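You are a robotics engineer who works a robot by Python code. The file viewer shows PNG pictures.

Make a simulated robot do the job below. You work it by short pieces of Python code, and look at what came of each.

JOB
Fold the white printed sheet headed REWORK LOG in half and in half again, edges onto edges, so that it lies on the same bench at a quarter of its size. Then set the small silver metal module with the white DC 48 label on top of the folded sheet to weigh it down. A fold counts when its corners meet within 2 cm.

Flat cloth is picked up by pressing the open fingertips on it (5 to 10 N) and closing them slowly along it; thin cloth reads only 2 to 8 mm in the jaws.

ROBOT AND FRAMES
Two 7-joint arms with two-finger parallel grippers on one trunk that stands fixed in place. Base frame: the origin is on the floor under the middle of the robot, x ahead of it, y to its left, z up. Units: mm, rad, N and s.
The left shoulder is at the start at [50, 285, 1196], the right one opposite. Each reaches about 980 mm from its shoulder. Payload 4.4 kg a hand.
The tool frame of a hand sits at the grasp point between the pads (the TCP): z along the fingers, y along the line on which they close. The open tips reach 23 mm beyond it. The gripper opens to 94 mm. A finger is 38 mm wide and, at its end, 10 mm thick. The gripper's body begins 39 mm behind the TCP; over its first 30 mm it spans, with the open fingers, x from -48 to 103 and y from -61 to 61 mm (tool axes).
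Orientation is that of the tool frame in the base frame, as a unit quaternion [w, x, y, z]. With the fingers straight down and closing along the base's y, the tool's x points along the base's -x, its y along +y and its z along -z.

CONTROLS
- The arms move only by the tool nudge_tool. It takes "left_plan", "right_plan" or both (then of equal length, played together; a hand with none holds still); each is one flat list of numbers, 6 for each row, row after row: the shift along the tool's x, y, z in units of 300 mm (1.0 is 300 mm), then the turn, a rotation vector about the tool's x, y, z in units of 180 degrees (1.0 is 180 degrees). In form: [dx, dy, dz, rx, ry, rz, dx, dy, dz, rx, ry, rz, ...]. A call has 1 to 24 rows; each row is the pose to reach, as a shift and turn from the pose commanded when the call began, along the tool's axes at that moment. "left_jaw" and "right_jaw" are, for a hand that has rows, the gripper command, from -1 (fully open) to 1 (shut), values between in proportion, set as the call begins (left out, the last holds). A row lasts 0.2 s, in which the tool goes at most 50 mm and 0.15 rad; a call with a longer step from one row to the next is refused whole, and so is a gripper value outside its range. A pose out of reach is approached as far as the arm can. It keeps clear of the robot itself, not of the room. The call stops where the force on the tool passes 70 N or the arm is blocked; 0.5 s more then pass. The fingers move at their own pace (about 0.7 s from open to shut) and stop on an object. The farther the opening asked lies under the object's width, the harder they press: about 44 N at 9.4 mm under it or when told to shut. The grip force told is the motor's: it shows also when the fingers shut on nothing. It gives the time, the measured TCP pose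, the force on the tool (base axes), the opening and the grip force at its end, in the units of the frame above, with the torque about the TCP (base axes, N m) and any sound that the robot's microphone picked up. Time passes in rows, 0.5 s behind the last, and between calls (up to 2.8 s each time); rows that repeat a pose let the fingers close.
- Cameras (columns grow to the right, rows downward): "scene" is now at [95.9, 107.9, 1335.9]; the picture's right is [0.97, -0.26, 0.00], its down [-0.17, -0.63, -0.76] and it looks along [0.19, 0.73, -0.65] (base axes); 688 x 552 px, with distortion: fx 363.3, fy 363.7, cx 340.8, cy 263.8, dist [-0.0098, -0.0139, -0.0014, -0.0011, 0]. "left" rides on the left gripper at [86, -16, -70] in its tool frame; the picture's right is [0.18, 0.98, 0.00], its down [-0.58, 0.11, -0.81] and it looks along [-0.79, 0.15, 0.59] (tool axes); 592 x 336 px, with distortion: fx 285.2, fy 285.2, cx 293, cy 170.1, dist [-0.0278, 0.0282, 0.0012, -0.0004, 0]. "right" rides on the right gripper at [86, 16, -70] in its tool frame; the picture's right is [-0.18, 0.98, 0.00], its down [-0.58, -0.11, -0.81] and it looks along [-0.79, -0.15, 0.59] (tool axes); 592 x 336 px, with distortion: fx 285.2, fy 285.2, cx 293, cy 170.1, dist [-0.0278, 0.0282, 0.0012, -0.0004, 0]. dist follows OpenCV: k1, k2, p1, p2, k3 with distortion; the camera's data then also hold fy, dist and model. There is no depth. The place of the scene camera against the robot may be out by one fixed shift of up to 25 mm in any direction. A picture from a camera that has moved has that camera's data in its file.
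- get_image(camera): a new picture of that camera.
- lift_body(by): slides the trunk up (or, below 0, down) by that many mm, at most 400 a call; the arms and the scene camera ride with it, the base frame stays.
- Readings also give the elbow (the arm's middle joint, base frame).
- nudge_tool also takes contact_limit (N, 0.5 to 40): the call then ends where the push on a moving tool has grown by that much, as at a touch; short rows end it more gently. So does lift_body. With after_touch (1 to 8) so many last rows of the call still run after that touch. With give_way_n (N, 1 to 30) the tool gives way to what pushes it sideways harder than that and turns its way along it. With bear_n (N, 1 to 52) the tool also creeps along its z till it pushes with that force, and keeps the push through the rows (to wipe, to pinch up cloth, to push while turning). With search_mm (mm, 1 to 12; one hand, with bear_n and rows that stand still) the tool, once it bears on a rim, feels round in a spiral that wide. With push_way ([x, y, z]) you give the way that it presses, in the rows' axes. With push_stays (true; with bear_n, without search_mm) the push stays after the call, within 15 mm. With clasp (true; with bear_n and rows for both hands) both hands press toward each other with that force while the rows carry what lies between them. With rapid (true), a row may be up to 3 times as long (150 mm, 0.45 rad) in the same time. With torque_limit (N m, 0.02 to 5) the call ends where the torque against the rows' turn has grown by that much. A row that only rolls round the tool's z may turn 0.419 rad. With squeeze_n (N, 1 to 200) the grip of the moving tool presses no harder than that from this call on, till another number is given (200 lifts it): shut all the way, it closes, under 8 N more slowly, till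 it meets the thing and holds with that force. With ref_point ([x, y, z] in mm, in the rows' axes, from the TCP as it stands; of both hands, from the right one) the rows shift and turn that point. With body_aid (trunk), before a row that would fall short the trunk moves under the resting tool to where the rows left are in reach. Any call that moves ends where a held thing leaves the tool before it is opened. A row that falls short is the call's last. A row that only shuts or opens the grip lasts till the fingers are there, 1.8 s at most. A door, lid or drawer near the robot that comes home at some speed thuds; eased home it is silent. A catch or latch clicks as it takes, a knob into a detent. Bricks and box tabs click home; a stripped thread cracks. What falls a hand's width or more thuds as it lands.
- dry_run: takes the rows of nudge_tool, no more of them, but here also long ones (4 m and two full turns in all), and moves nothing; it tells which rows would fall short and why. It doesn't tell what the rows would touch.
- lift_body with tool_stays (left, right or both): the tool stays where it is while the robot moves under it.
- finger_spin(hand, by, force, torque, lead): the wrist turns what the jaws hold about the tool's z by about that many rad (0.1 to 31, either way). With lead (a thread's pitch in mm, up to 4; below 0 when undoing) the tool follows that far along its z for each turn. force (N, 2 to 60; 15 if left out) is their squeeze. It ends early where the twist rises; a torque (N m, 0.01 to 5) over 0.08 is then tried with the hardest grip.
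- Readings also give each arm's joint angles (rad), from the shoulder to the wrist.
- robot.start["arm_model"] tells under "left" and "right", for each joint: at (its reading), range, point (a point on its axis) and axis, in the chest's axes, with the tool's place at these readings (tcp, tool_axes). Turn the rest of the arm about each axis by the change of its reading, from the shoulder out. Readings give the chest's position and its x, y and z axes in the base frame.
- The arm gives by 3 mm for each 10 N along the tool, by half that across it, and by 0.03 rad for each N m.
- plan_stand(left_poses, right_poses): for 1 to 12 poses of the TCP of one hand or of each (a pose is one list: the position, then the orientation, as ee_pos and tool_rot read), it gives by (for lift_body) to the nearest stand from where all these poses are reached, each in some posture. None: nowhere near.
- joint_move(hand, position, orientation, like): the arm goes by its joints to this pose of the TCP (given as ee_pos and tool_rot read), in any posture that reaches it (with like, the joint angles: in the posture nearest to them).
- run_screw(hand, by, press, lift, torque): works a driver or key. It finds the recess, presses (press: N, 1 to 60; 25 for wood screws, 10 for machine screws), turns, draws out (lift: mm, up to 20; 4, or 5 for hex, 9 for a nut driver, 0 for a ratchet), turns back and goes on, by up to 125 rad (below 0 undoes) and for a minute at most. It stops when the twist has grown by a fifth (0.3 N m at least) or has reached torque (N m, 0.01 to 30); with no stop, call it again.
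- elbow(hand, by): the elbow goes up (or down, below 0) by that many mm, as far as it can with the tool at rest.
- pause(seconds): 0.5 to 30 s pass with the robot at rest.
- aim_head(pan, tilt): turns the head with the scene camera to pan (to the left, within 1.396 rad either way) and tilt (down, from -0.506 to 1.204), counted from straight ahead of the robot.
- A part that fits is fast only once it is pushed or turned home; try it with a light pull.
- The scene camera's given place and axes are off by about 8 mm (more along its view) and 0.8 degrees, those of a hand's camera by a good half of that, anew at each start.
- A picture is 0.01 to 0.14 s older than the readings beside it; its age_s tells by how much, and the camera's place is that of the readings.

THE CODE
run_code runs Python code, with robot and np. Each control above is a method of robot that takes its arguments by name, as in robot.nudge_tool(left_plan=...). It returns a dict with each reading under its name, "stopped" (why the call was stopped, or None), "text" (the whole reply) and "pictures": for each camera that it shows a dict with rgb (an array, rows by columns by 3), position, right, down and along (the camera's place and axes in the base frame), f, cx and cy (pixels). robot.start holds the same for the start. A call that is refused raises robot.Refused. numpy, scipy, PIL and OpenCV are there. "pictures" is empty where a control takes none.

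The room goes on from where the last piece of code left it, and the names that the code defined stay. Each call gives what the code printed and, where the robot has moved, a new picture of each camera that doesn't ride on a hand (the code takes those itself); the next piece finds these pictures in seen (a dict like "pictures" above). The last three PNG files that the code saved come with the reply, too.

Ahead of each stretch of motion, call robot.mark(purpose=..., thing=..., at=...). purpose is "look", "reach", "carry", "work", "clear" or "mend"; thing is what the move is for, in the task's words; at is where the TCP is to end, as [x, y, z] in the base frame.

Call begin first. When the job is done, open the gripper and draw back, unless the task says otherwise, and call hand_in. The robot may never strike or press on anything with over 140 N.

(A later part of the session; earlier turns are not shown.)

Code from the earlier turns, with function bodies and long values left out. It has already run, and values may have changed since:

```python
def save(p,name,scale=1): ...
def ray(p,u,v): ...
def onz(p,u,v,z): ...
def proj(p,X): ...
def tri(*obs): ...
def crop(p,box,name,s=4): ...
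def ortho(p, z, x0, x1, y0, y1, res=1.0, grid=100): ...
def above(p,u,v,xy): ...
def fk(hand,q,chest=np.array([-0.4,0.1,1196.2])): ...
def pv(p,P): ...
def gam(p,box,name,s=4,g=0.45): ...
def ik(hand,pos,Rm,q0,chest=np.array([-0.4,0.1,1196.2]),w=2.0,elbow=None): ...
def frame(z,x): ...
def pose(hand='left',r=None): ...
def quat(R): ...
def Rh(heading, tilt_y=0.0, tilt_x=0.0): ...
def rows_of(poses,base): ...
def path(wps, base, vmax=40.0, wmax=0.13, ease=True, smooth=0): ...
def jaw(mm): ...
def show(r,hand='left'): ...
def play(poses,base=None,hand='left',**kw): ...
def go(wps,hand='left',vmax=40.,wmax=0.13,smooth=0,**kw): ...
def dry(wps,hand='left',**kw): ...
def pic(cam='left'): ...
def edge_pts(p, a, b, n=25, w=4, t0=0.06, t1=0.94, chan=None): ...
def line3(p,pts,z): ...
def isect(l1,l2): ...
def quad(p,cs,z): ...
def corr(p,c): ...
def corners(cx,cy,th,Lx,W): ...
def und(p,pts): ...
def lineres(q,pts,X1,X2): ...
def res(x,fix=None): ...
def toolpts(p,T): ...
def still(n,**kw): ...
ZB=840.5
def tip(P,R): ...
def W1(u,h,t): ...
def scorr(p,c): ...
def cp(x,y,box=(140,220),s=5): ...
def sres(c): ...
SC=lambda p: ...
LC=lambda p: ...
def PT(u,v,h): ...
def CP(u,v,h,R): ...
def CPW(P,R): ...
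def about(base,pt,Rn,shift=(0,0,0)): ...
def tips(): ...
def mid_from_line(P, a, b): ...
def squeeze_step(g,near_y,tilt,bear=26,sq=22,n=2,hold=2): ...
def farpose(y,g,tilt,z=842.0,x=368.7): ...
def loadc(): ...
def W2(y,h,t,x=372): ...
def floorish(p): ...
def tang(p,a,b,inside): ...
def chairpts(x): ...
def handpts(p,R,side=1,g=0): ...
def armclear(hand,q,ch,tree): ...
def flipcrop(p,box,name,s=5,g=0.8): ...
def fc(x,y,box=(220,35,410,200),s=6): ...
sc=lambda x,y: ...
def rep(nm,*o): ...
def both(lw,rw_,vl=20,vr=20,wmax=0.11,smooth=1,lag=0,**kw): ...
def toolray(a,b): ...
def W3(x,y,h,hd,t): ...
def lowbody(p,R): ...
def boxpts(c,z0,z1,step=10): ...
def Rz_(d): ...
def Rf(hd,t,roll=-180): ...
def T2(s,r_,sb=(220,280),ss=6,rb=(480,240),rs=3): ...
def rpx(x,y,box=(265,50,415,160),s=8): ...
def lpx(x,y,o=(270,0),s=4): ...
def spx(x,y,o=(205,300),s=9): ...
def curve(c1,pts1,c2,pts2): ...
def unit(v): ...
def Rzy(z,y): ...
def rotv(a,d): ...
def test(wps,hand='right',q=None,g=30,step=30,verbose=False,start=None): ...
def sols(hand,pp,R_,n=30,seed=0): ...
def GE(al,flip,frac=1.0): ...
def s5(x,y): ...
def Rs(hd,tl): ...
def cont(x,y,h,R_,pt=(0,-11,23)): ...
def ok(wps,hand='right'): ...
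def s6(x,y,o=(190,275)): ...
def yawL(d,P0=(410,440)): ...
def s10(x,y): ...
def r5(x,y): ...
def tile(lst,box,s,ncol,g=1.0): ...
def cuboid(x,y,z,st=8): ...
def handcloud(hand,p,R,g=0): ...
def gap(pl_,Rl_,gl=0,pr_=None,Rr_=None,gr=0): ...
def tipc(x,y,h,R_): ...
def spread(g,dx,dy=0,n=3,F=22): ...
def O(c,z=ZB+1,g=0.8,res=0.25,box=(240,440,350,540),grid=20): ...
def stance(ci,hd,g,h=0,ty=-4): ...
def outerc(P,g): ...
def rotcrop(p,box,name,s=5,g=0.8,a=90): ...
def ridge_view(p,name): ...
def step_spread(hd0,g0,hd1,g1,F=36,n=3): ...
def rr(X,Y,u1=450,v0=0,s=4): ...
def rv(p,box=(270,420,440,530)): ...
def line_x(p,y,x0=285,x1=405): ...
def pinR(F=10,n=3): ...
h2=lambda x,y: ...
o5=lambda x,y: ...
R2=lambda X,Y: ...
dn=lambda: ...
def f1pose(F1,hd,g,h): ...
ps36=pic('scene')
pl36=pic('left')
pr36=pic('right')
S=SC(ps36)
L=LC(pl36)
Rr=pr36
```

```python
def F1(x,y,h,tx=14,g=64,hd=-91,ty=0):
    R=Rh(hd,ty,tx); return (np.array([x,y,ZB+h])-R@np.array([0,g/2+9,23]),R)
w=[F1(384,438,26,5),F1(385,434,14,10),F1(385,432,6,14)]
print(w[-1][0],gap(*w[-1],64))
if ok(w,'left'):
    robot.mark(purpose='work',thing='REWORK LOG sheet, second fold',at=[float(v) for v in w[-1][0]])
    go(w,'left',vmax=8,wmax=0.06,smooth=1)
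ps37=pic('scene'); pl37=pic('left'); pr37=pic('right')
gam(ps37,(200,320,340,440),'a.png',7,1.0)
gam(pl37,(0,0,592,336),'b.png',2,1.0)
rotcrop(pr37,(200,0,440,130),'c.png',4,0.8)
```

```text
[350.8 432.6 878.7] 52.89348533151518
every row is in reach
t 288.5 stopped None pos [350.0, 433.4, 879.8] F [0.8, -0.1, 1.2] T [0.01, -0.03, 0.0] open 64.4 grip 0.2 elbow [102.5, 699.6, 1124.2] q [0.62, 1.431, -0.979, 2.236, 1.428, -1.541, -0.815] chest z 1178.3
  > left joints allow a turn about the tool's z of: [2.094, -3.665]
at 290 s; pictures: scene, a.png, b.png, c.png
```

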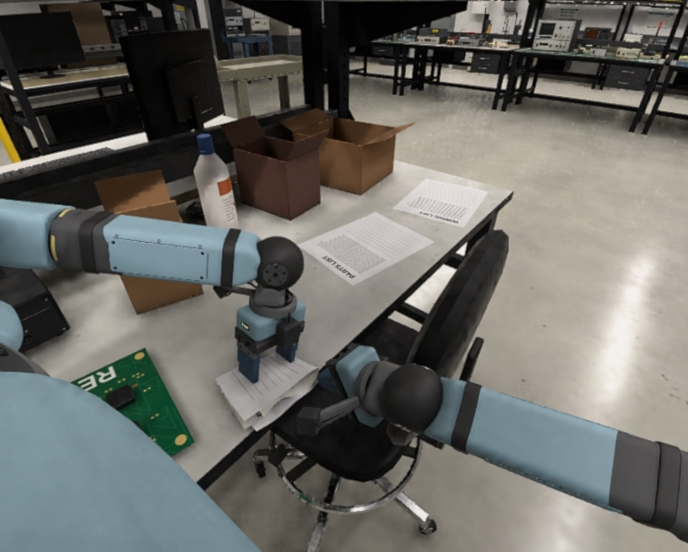

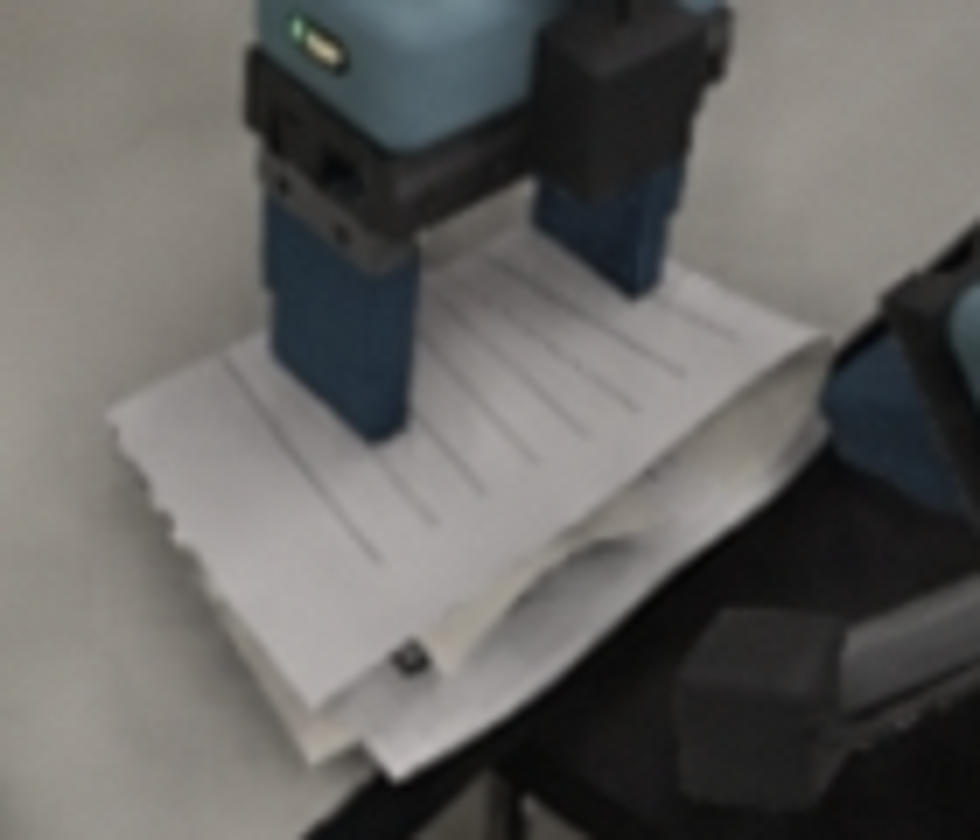

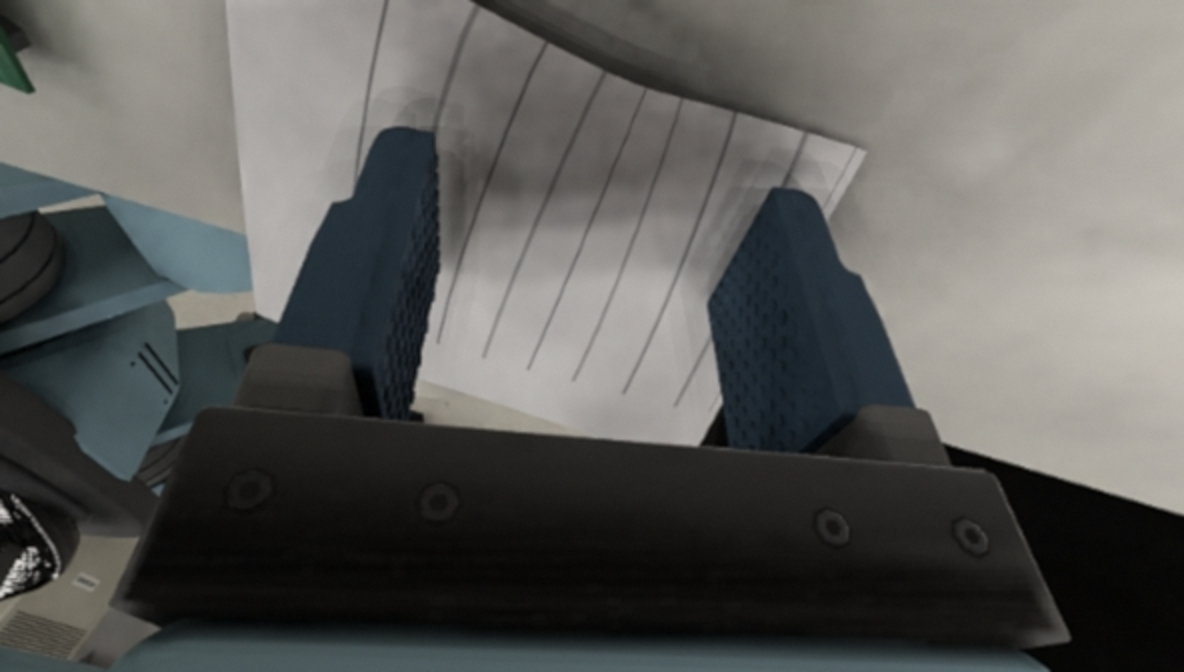

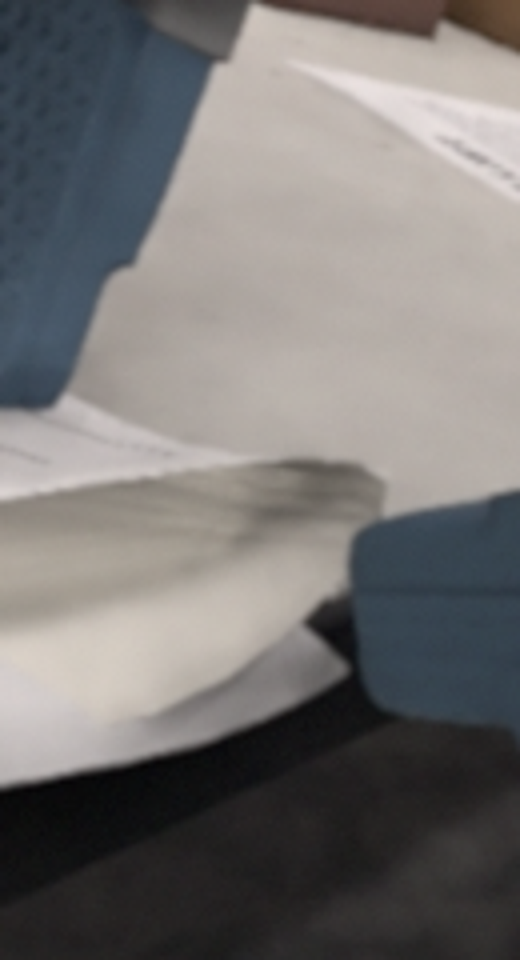

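```python
S=SC(ps37); L=LC(pl37); Rr=pr37
o7=lambda x,y:(200+x/7-.5,320+y/7-.5)
print('Atop corner',tri((S,*o7(315,710)),(L,*h2(255,315))))
print('Ap',onz(S,*o7(315,765),ZB+1),'Bp',onz(S,*o7(398,780),ZB+3),onz(S,*o7(398,780),ZB+10))
for h in (5,15,25): print('Btop',onz(S,*o7(450,675),ZB+h))
rc=lambda X,Y:(440-Y/4-.5,X/4-.5)
print('loop top',tri((S,*o7(830,340)),(Rr,*rc(380,480))))
print('bottom hinge end',onz(Rr,*rc(350,668),ZB+1))
for h in (3,10,20): print(h,'ridge end',onz(S,*o7(107,412),ZB+h),'vertex',onz(L,*h2(867,150),ZB+h),'ridge',onz(L,*h2(740,112),ZB+h),onz(L,*h2(640,88),ZB+h),onz(L,*h2(475,2),ZB+h))
print('edge',onz(S,*o7(305,835),ZB),onz(S,*o7(900,290),ZB))
```

```text
Atop corner (array([256.5, 375.1, 868.3]), [array([-0.7,  0.1]), array([1.5, 0.7])])
Ap [257.  381.2 841.5] Bp [265.4 364.6 843.5] [263.4 360.7 850.5]
Btop [286.7 373.5 845.5]
Btop [283.5 367.6 855.5]
Btop [280.3 361.8 865.5]
loop top (array([390.6, 359.2, 865.3]), [array([0.9, 0.2]), array([ 1.4, -3.1])])
bottom hinge end [391.1 355.1 841.5]
3 ridge end [279.4 486.6 843.5] vertex [392.9 461.2 843.5] ridge [367.1 461.2 843.5] [347.  460.2 843.5] [312.9 467.4 843.5]
10 ridge end [277.2 480.9 850.5] vertex [390.3 464.9 850.5] ridge [366.2 464.9 850.5] [347.4 464.  850.5] [315.5 470.7 850.5]
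20 ridge end [274.1 472.8 860.5] vertex [386.6 470.1 860.5] ridge [364.8 470.2 860.5] [347.9 469.3 860.5] [319.1 475.4 860.5]
edge [246.7 371.3 840.5] [425.7 372.2 840.5]
at 290 s; pictures: none, as the robot has not moved
```

```python
def dnL(): return [float(v) for v in pose('left')[1].T@np.array([0,0,-1.])]
p,R=pose('left')
robot.mark(purpose='work',thing='REWORK LOG sheet, press the fold and draw it onto the bench',at=[float(p[0]),float(p[1]+24),float(p[2]-7)])
r=still(4,bear_n=7,push_way=dnL(),push_stays=True)
ps38=pic('scene'); pl38=pic('left'); pr38=pic('right')
gam(ps38,(200,320,340,440),'a.png',7,1.0)
gam(pl38,(0,0,592,336),'b.png',2,1.0)
rotcrop(pr38,(200,0,440,130),'c.png',4,0.8)
```

```text
t 291.9 stopped None pos [350.6, 431.9, 875.3] F [-0.6, 0.1, 0.4] T [-0.06, -0.05, -0.04] open 64.3 grip 0.1 elbow [101.9, 698.1, 1120.9] q [0.614, 1.426, -0.983, 2.231, 1.421, -1.536, -0.815] chest z 1178.3
  > left joints allow a turn about the tool's z of: [2.094, -3.84]
at 293 s; pictures: scene, a.png, b.png, c.png
```

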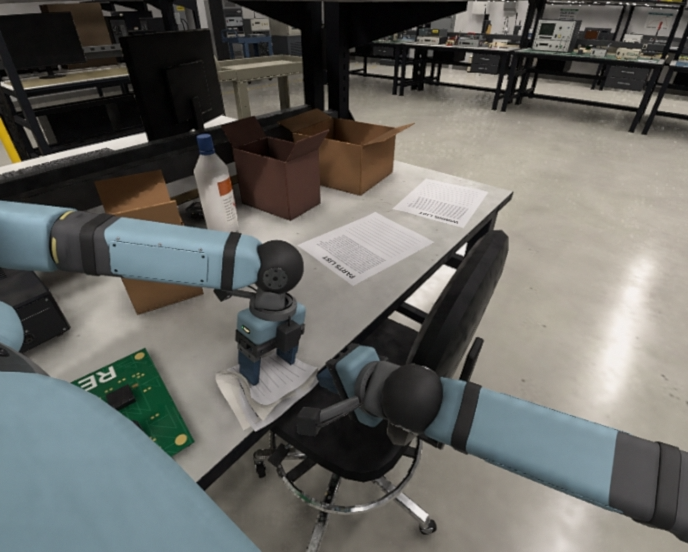

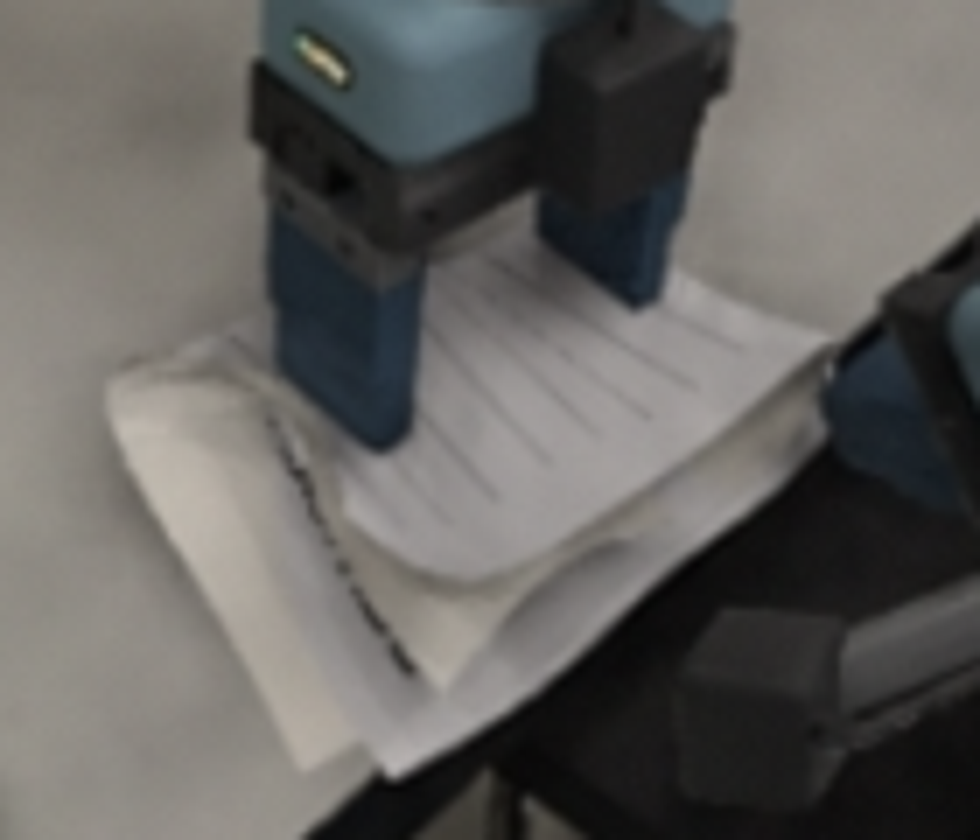

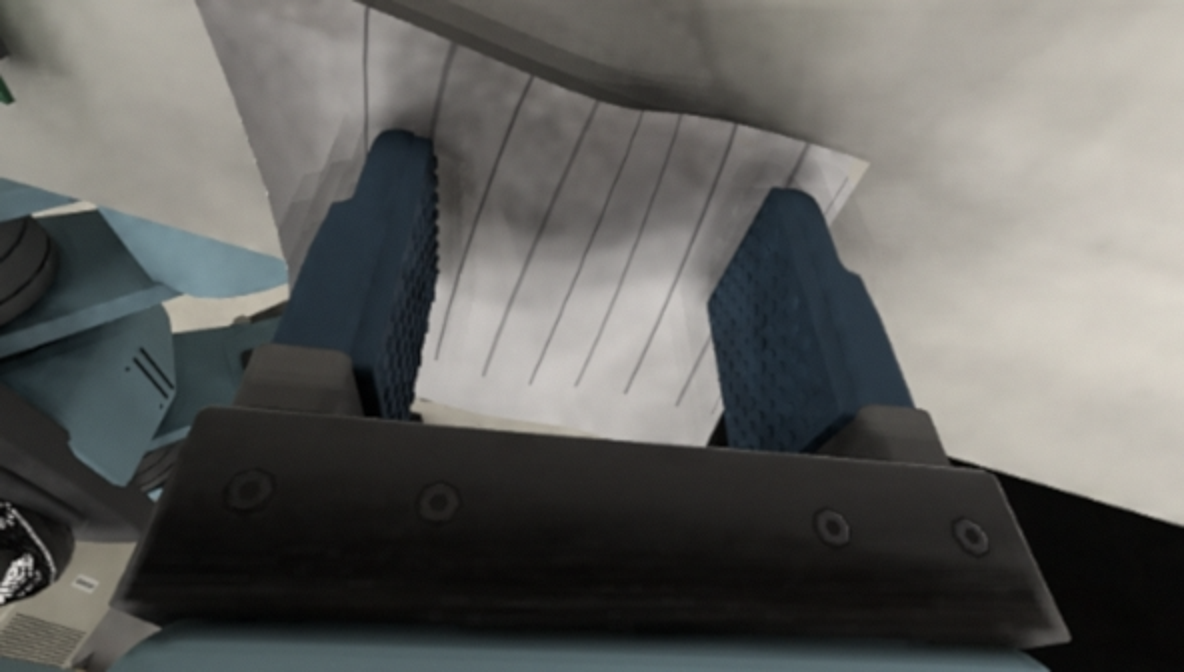

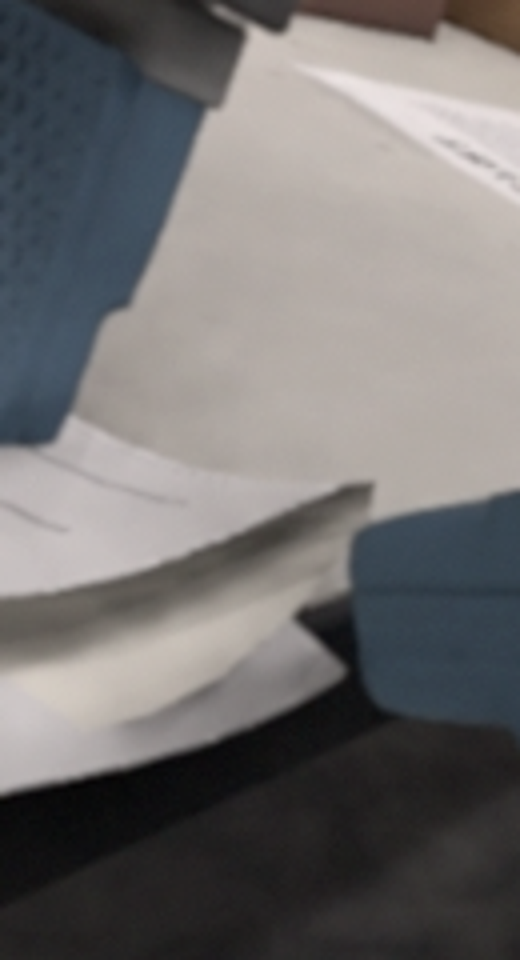

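```python
p,R=pose('left')
ps_=[(p,R)]*4+path([(p+[0,22,0],R)],(p,R),vmax=6)
r=play(ps_,(p,R),'left',bear_n=7,push_way=dnL(),push_stays=True)
ps39=pic('scene'); pl39=pic('left'); pr39=pic('right')
gam(ps39,(190,310,330,430),'a.png',7,1.0)
gam(pl39,(0,0,592,336),'b.png',2,1.0)
rotcrop(pr39,(200,0,440,130),'c.png',4,0.8)
```

```text
t 295.3 stopped None pos [351.2, 454.3, 874.6] F [0.0, -1.5, 6.7] T [-0.17, -0.23, -0.1] open 64.2 grip 0.1 elbow [92.0, 701.4, 1135.3] q [0.599, 1.475, -0.983, 2.206, 1.433, -1.491, -0.881] chest z 1179.2
  > left joints allow a turn about the tool's z of: [2.094, -3.84]
at 295 s; pictures: scene, a.png, b.png, c.png
```

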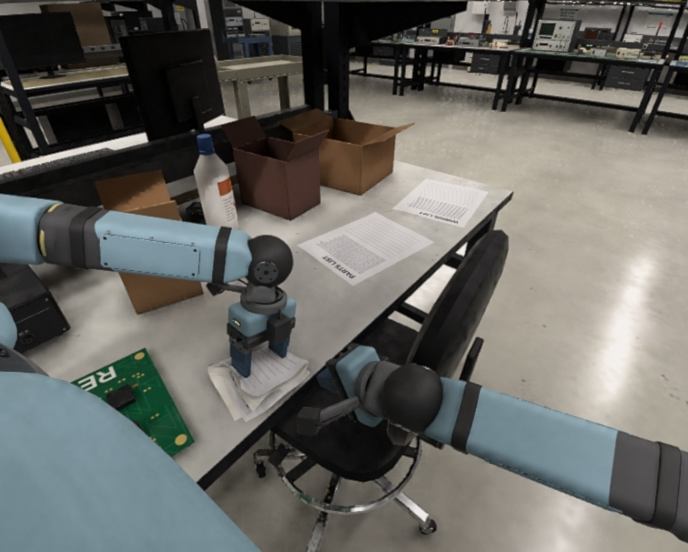

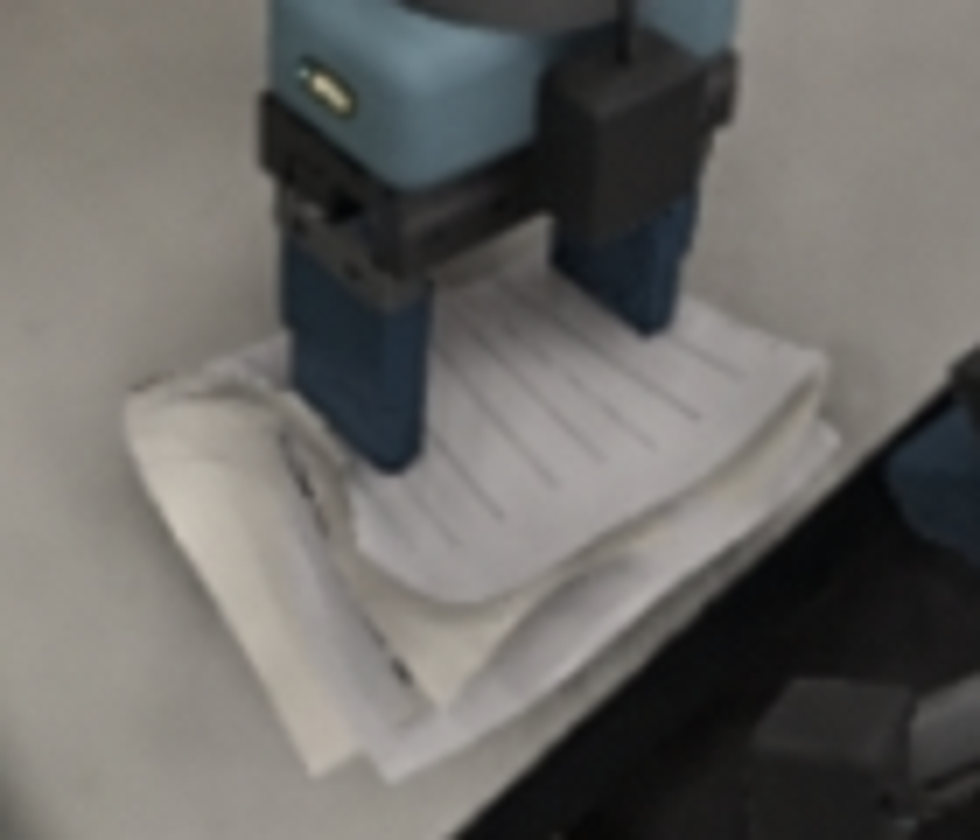

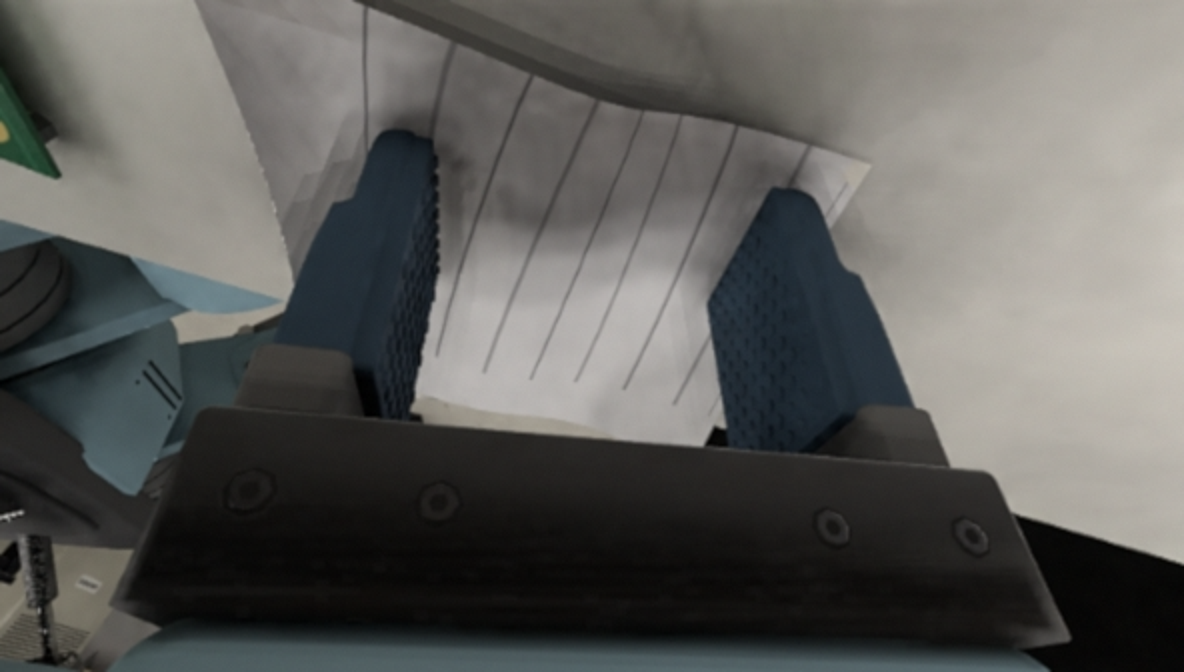

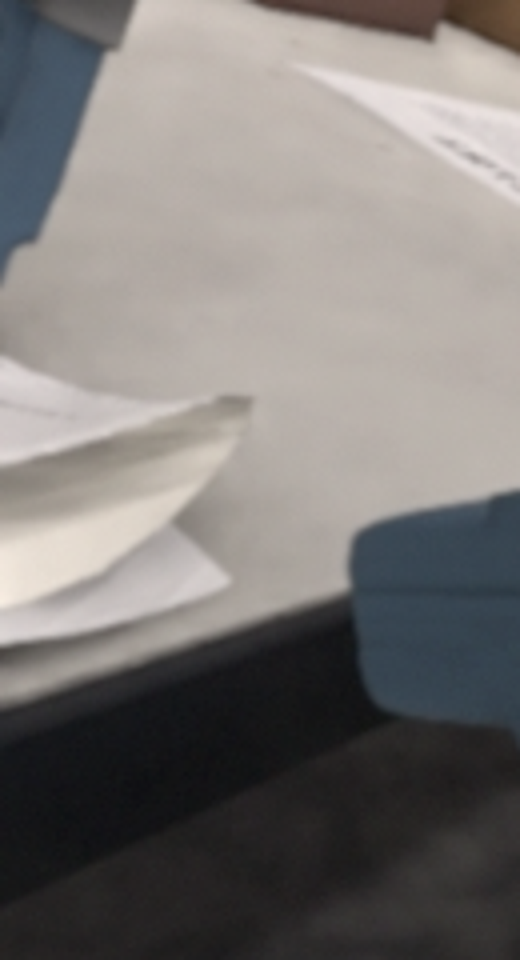

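```python
Rp=Rs(84,57)
w=[cont(388,346,34,Rp),cont(382,375,40,Rp),cont(380,403,26,Rp),cont(380,405,2,Rp)]
pL,RL=pose('left')
print([round(gap(pL,RL,64,*a),1) for a in w], w[-1][0])
if ok(w):
    robot.mark(purpose='work',thing='REWORK LOG sheet, hold the hinge ends',at=[float(v) for v in w[-1][0]])
    go(w,'right',vmax=16,smooth=1)
    pinR(22,4)
ps40=pic('scene'); pl40=pic('left'); pr40=pic('right')
gam(ps40,(190,310,330,430),'a.png',7,1.0)
gam(pl40,(0,0,592,336),'b.png',2,1.0)
rotcrop(pr40,(200,0,440,130),'c.png',4,0.8)
```

```text
[np.float64(49.2), np.float64(21.1), np.float64(9.6), np.float64(15.5)] [378.6 391.8 864.3]
every row is in reach
t 297.6 stopped None pos [378.0, 391.2, 865.6] F [-0.5, -1.2, 3.2] T [0.02, 0.05, 0.04] open 0.0 grip 34.1 elbow [411.7, -135.9, 1020.0] q [1.166, -0.316, -1.773, 1.351, -2.419, 0.494, -0.984] chest z 1177.4
  > right joints allow a turn about the tool's z of: [1.047, -2.618]
t 298.9 stopped None pos [377.3, 391.7, 861.8] F [3.3, -0.9, 21.3] T [0.32, 0.17, 0.0] open 0.0 grip 34.2 elbow [406.6, -136.0, 1013.3] q [1.148, -0.314, -1.773, 1.342, -2.431, 0.478, -0.986] chest z 1177.7
  > right joints allow a turn about the tool's z of: [1.047, -2.618]
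at 299 s; pictures: scene, a.png, b.png, c.png
```

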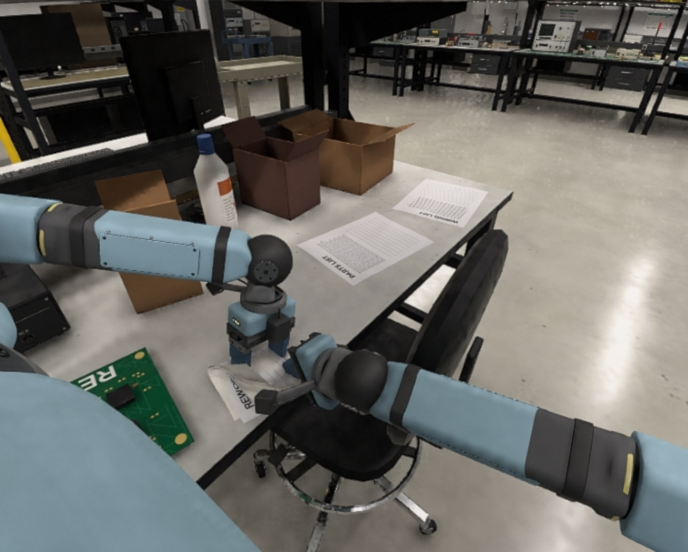

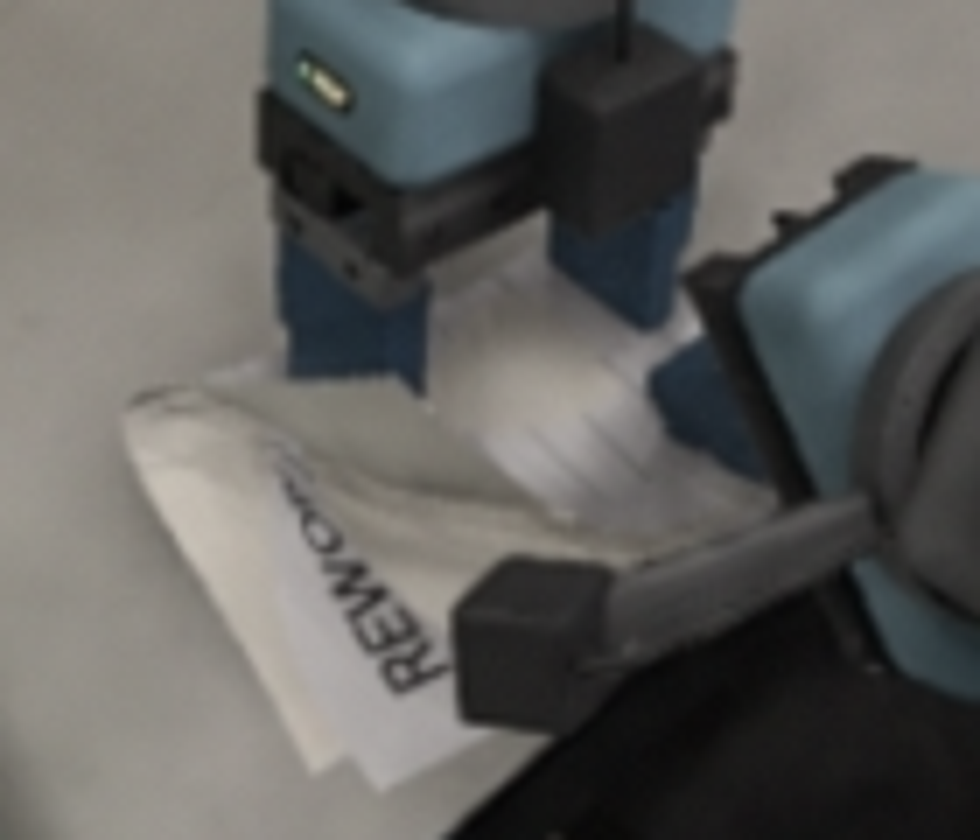

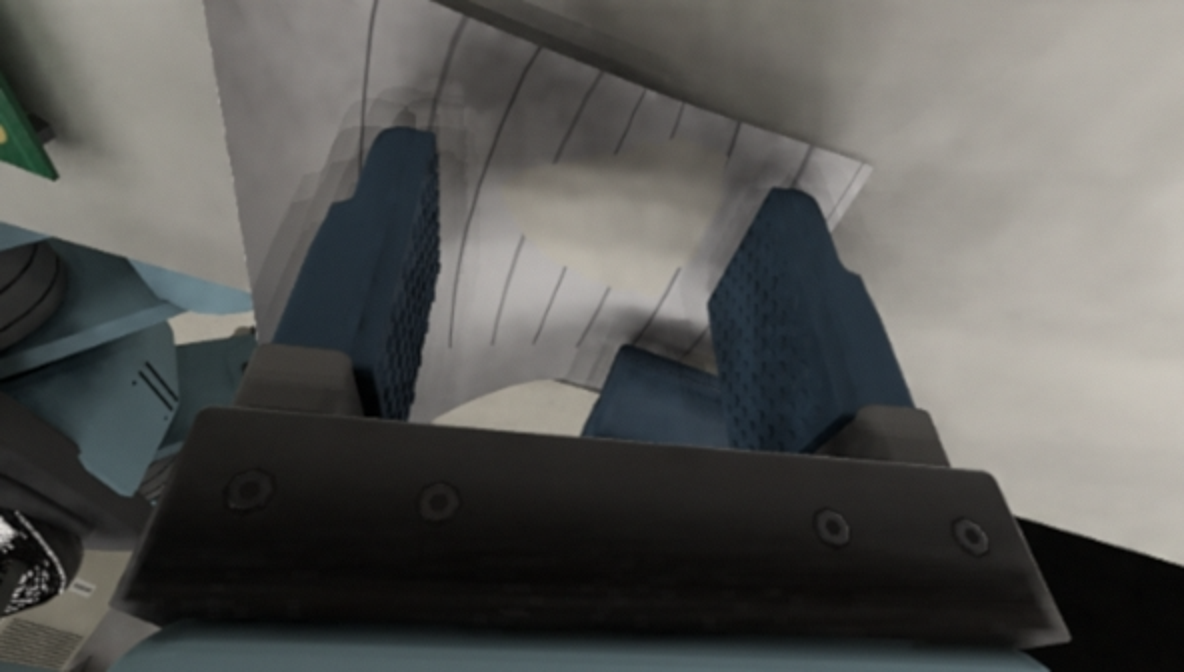

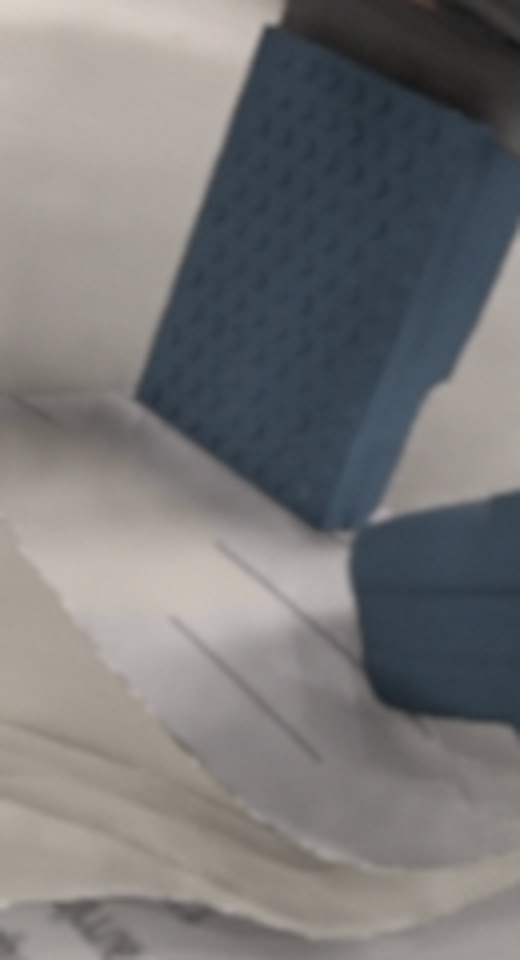

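```python
p,R=pose('left')
w=[(p+[-3,18,0],R),(p+[-45,18,0],R)]
if ok(w,'left'):
    robot.mark(purpose='work',thing='REWORK LOG sheet, iron the second fold',at=[float(v) for v in w[-1][0]])
    r=play(path(w,(p,R),vmax=5),(p,R),'left',bear_n=4.5,push_way=dnL(),push_stays=True)
    print(r['right_force'],r['right_ee_pos'])
ps41=pic('scene'); pl41=pic('left'); pr41=pic('right')
gam(ps41,(190,310,330,430),'a.png',7,1.0)
gam(pl41,(0,0,592,336),'b.png',2,1.0)
rotcrop(pr41,(200,0,440,130),'c.png',4,0.8)
```

```text
every row is in reach
t 302.2 stopped None pos [305.1, 471.0, 875.8] F [3.7, 0.5, 4.6] T [-0.08, -0.31, 0.03] open 64.0 grip 1.0 elbow [56.5, 704.3, 1186.5] q [0.543, 1.621, -1.018, 2.285, 1.436, -1.363, -0.901] chest z 1177.4
  > left joints allow a turn about the tool's z of: [2.094, -3.84]
[-1.4, 1.3, 23.6] [375.8, 392.1, 862.2]
at 302 s; pictures: scene, a.png, b.png, c.png
```

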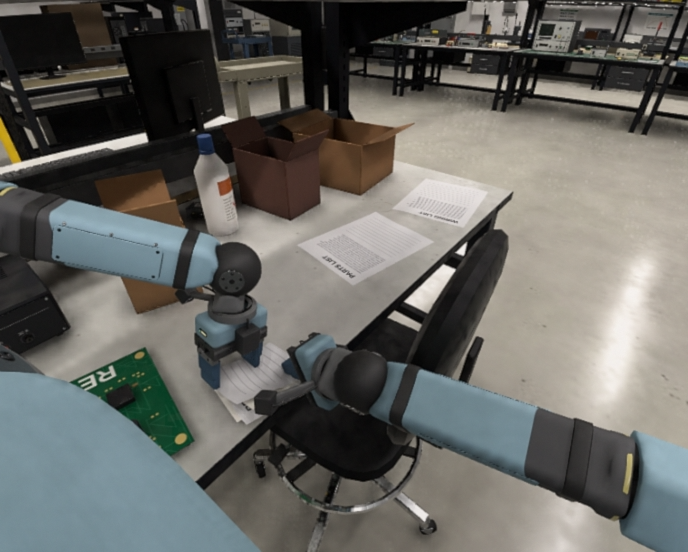

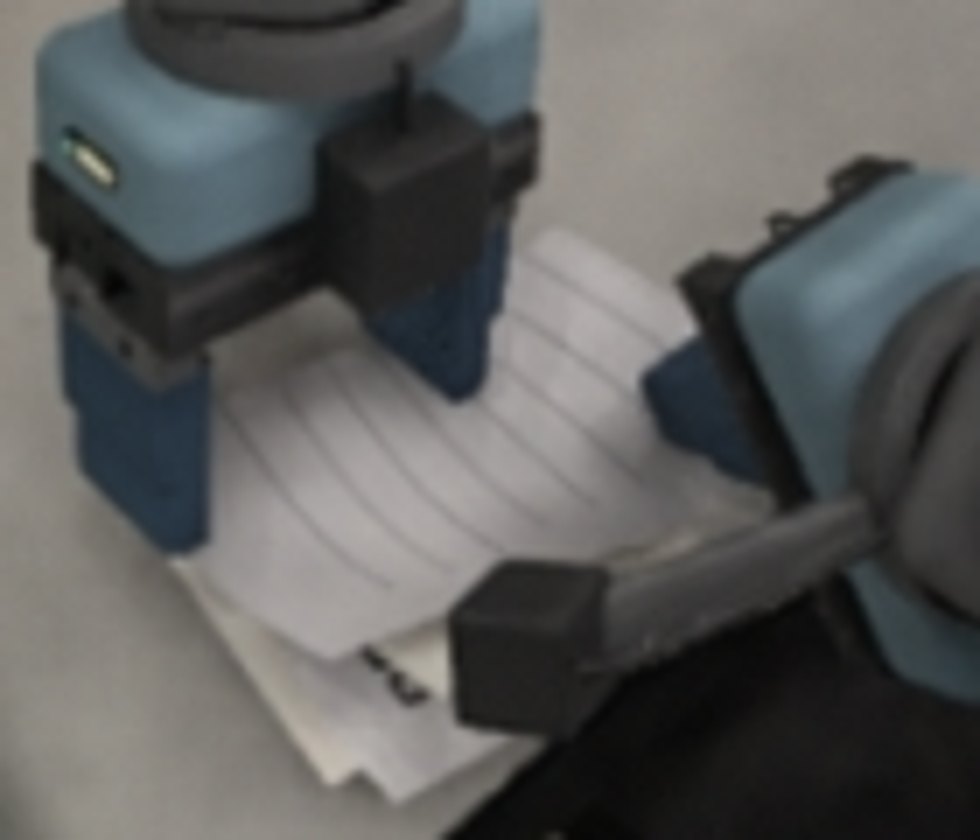

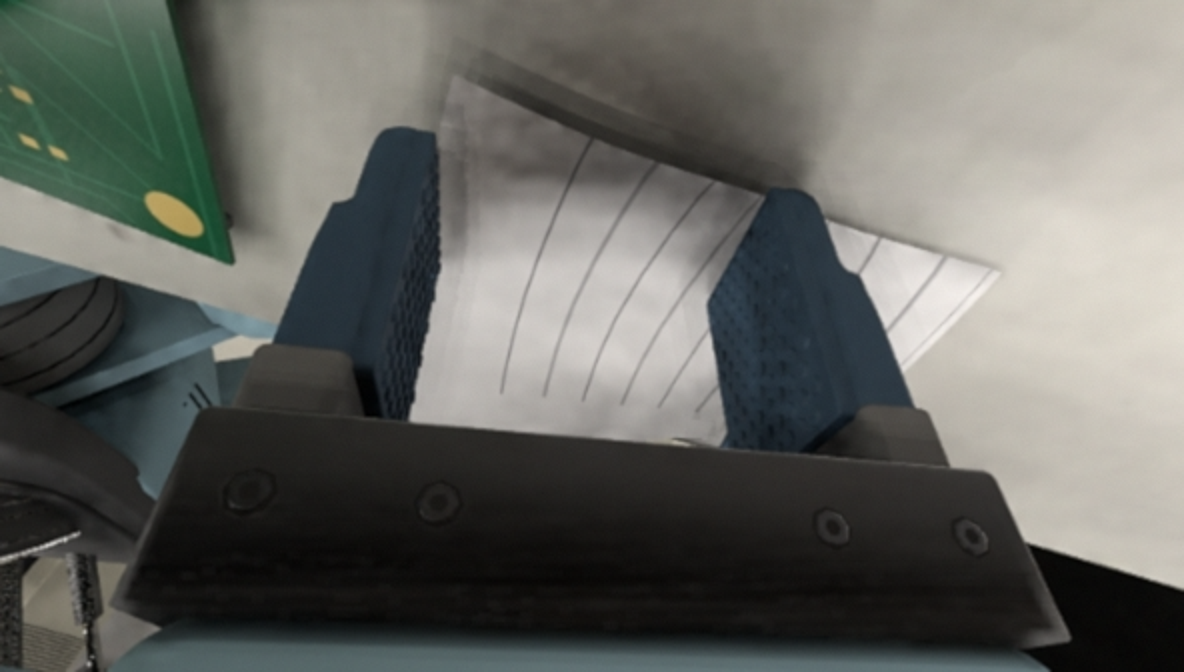

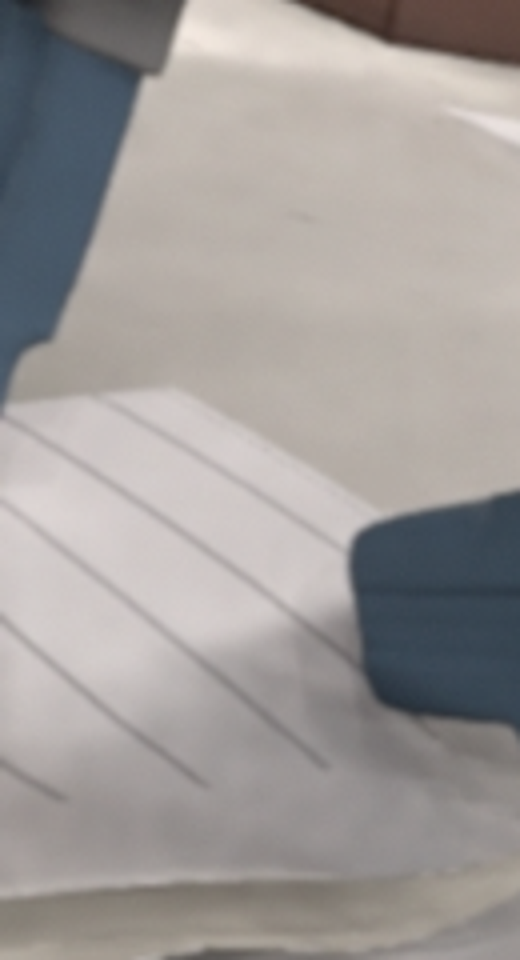

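```python
S=SC(ps41); L=LC(pl41); Rr=pr41
o7=lambda x,y:(190+x/7-.5,310+y/7-.5)
print('vertex',tri((S,*o7(553,228)),(L,*h2(1000,272))),onz(L,*h2(1000,272),ZB+2))
print('Ap',onz(S,*o7(335,785),ZB+1),'Bp',onz(S,*o7(398,800),ZB+3))
for h in (5,15,25): print('Atop',onz(S,*o7(330,660),ZB+h))
for h in (3,10,20): print(h,'ridge',[onz(L,*h2(*a),ZB+h)[:2] for a in [(945,257),(880,237),(760,196),(714,181),(657,162),(592,138),(455,75)]])
for nm,p_,L_ in (('41',pl41,L),):
    print('line ends',[onz(L_,*h2(*a),ZB+12)[:2] for a in [(502,392),(546,394),(584,400),(622,404),(659,407),(696,412)]])
O(L,ZB+3,box=(230,420,370,520)).save('a.png')
```

```text
vertex (array([388.5, 481.9, 840.8]), [array([ 0.2, -0.5]), array([-2.2, -1.1])]) [388.4 482.8 842.5]
Ap [256.4 396.9 841.5] Bp [262.2 383.  843.5]
Atop [272.5 419.  845.5]
Atop [269.5 412.2 855.5]
Atop [266.5 405.4 865.5]
3 ridge [array([375.6, 483.3]), array([361. , 483.5]), array([333.9, 484.9]), array([323.7, 485.2]), array([311.1, 485.8]), array([296.8, 487. ]), array([267.4, 492.2])]
10 ridge [array([371. , 488.2]), array([357.4, 488.4]), array([332.1, 489.7]), array([322.6, 490. ]), array([310.9, 490.5]), array([297.5, 491.6]), array([270.1, 496.5])]
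20 ridge [array([364.4, 495.2]), array([352.2, 495.4]), array([329.5, 496.5]), array([321. , 496.8]), array([310.5, 497.3]), array([298.5, 498.3]), array([273.9, 502.7])]
line ends [array([285.3, 392.5]), array([299.6, 399. ]), array([311.7, 401.9]), array([323.2, 405.9]), array([334. , 410.1]), array([344.7, 413.1])]
at 302 s; pictures: a.png
```

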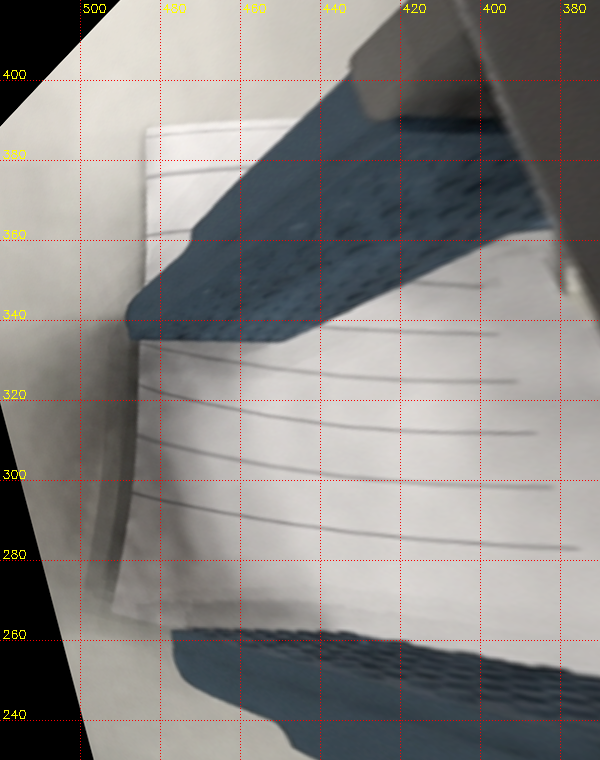

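```python
p,R=pose('left')
w=[(p+[-62,3,0],R)]
if ok(w,'left'):
    robot.mark(purpose='work',thing='REWORK LOG sheet, iron the second fold',at=[float(v) for v in w[-1][0]])
    r=play(path(w,(p,R),vmax=6),(p,R),'left',bear_n=4.5,push_way=dnL(),push_stays=True)
    print(r['right_force'],r['right_ee_pos'])
ps42=pic('scene'); pl42=pic('left'); pr42=pic('right')
gam(ps42,(190,310,330,430),'a.png',7,1.0)
gam(pl42,(0,0,592,336),'b.png',2,1.0)
rotcrop(pr42,(200,0,440,130),'c.png',4,0.8)
```

```text
every row is in reach
t 305.2 stopped None pos [242.3, 474.6, 874.0] F [1.4, 1.1, 3.4] T [-0.04, -0.26, 0.07] open 64.1 grip 1.2 elbow [27.3, 700.8, 1244.2] q [0.482, 1.778, -1.1, 2.405, 1.396, -1.208, -0.89] chest z 1177.4
  > left joints allow a turn about the tool's z of: [2.094, -3.84]
[-0.8, 0.7, 21.6] [375.7, 392.1, 862.2]
at 305 s; pictures: scene, a.png, b.png, c.png
```

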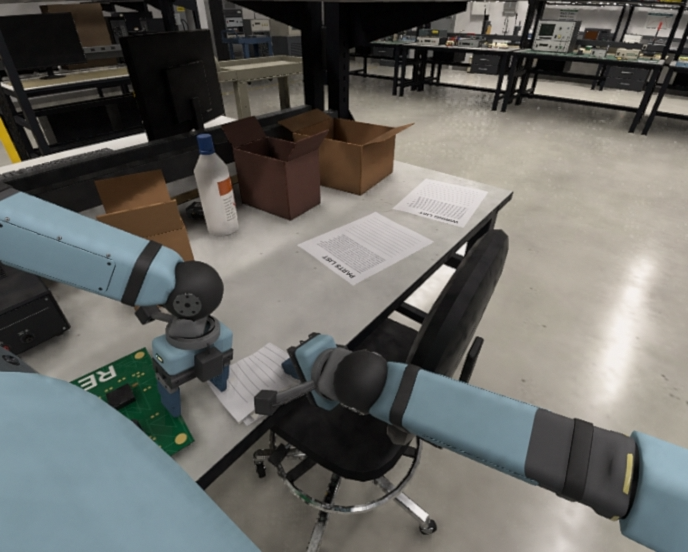

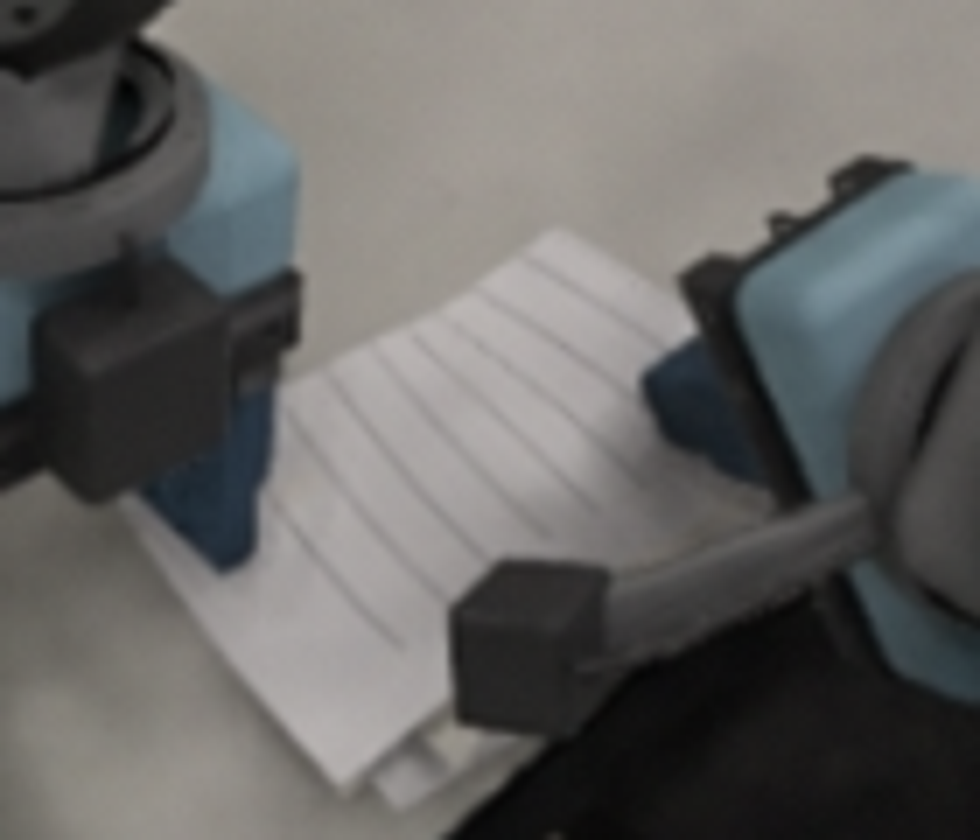

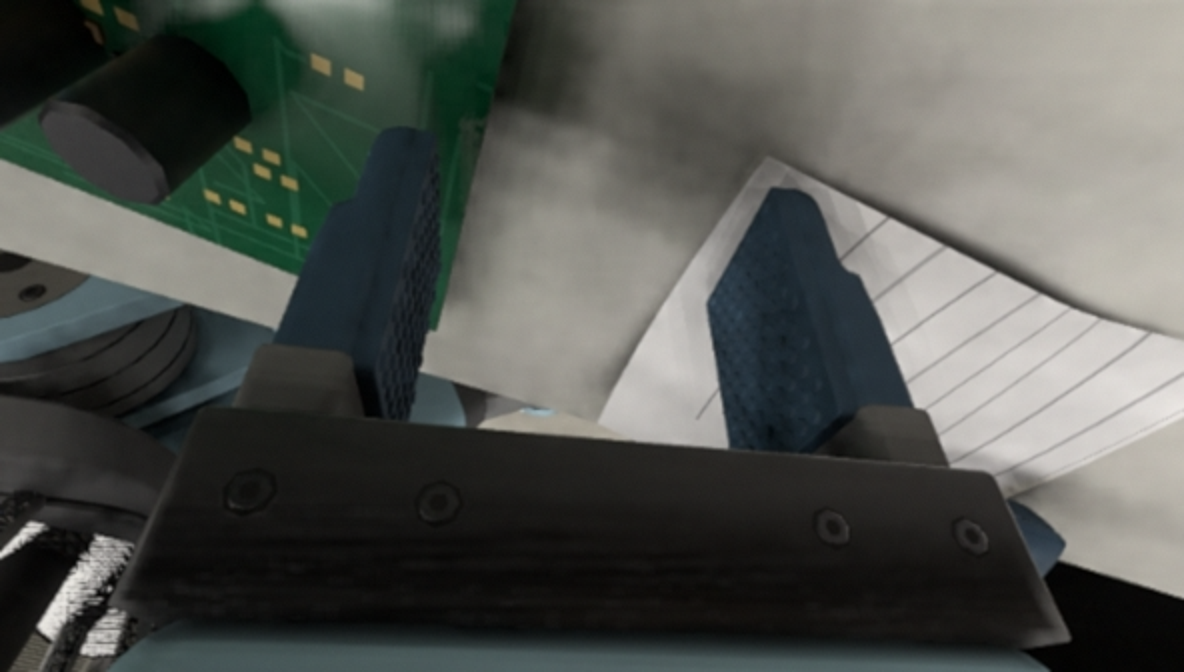

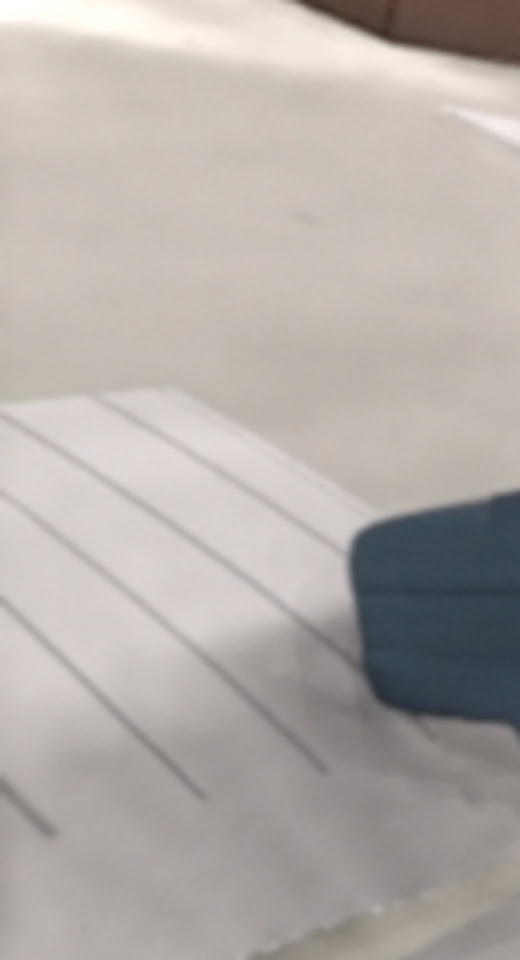

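```python
S=SC(ps42); L=LC(pl42); Rr=pr42
# average several scene frames for less noise
fr=[pic('scene')['rgb'].astype(float) for _ in range(8)]
ps42['rgb']=np.mean(fr,0).round().astype('u1'); S=SC(ps42)
gam(ps42,(225,400,275,435),'a.png',20,1.0)
O(S,ZB+3,box=(230,420,360,520)).save('b.png')
O(L,ZB+3,box=(230,420,360,520)).save('c.png')
print('Atop',onz(S,*o7(340,785),ZB+5),'Ap',onz(S,*o7(345,797),ZB+1),'Bp',onz(S,*o7(400,808),ZB+3),'Btop',onz(S,*o7(450,755),ZB+5))
```

```text
Atop [255.9 393.5 845.5] Ap [256.  393.1 841.5] Bp [261.2 381.2 843.5] Btop [274.9 381.6 845.5]
at 305 s; pictures: a.png, b.png, c.png
```

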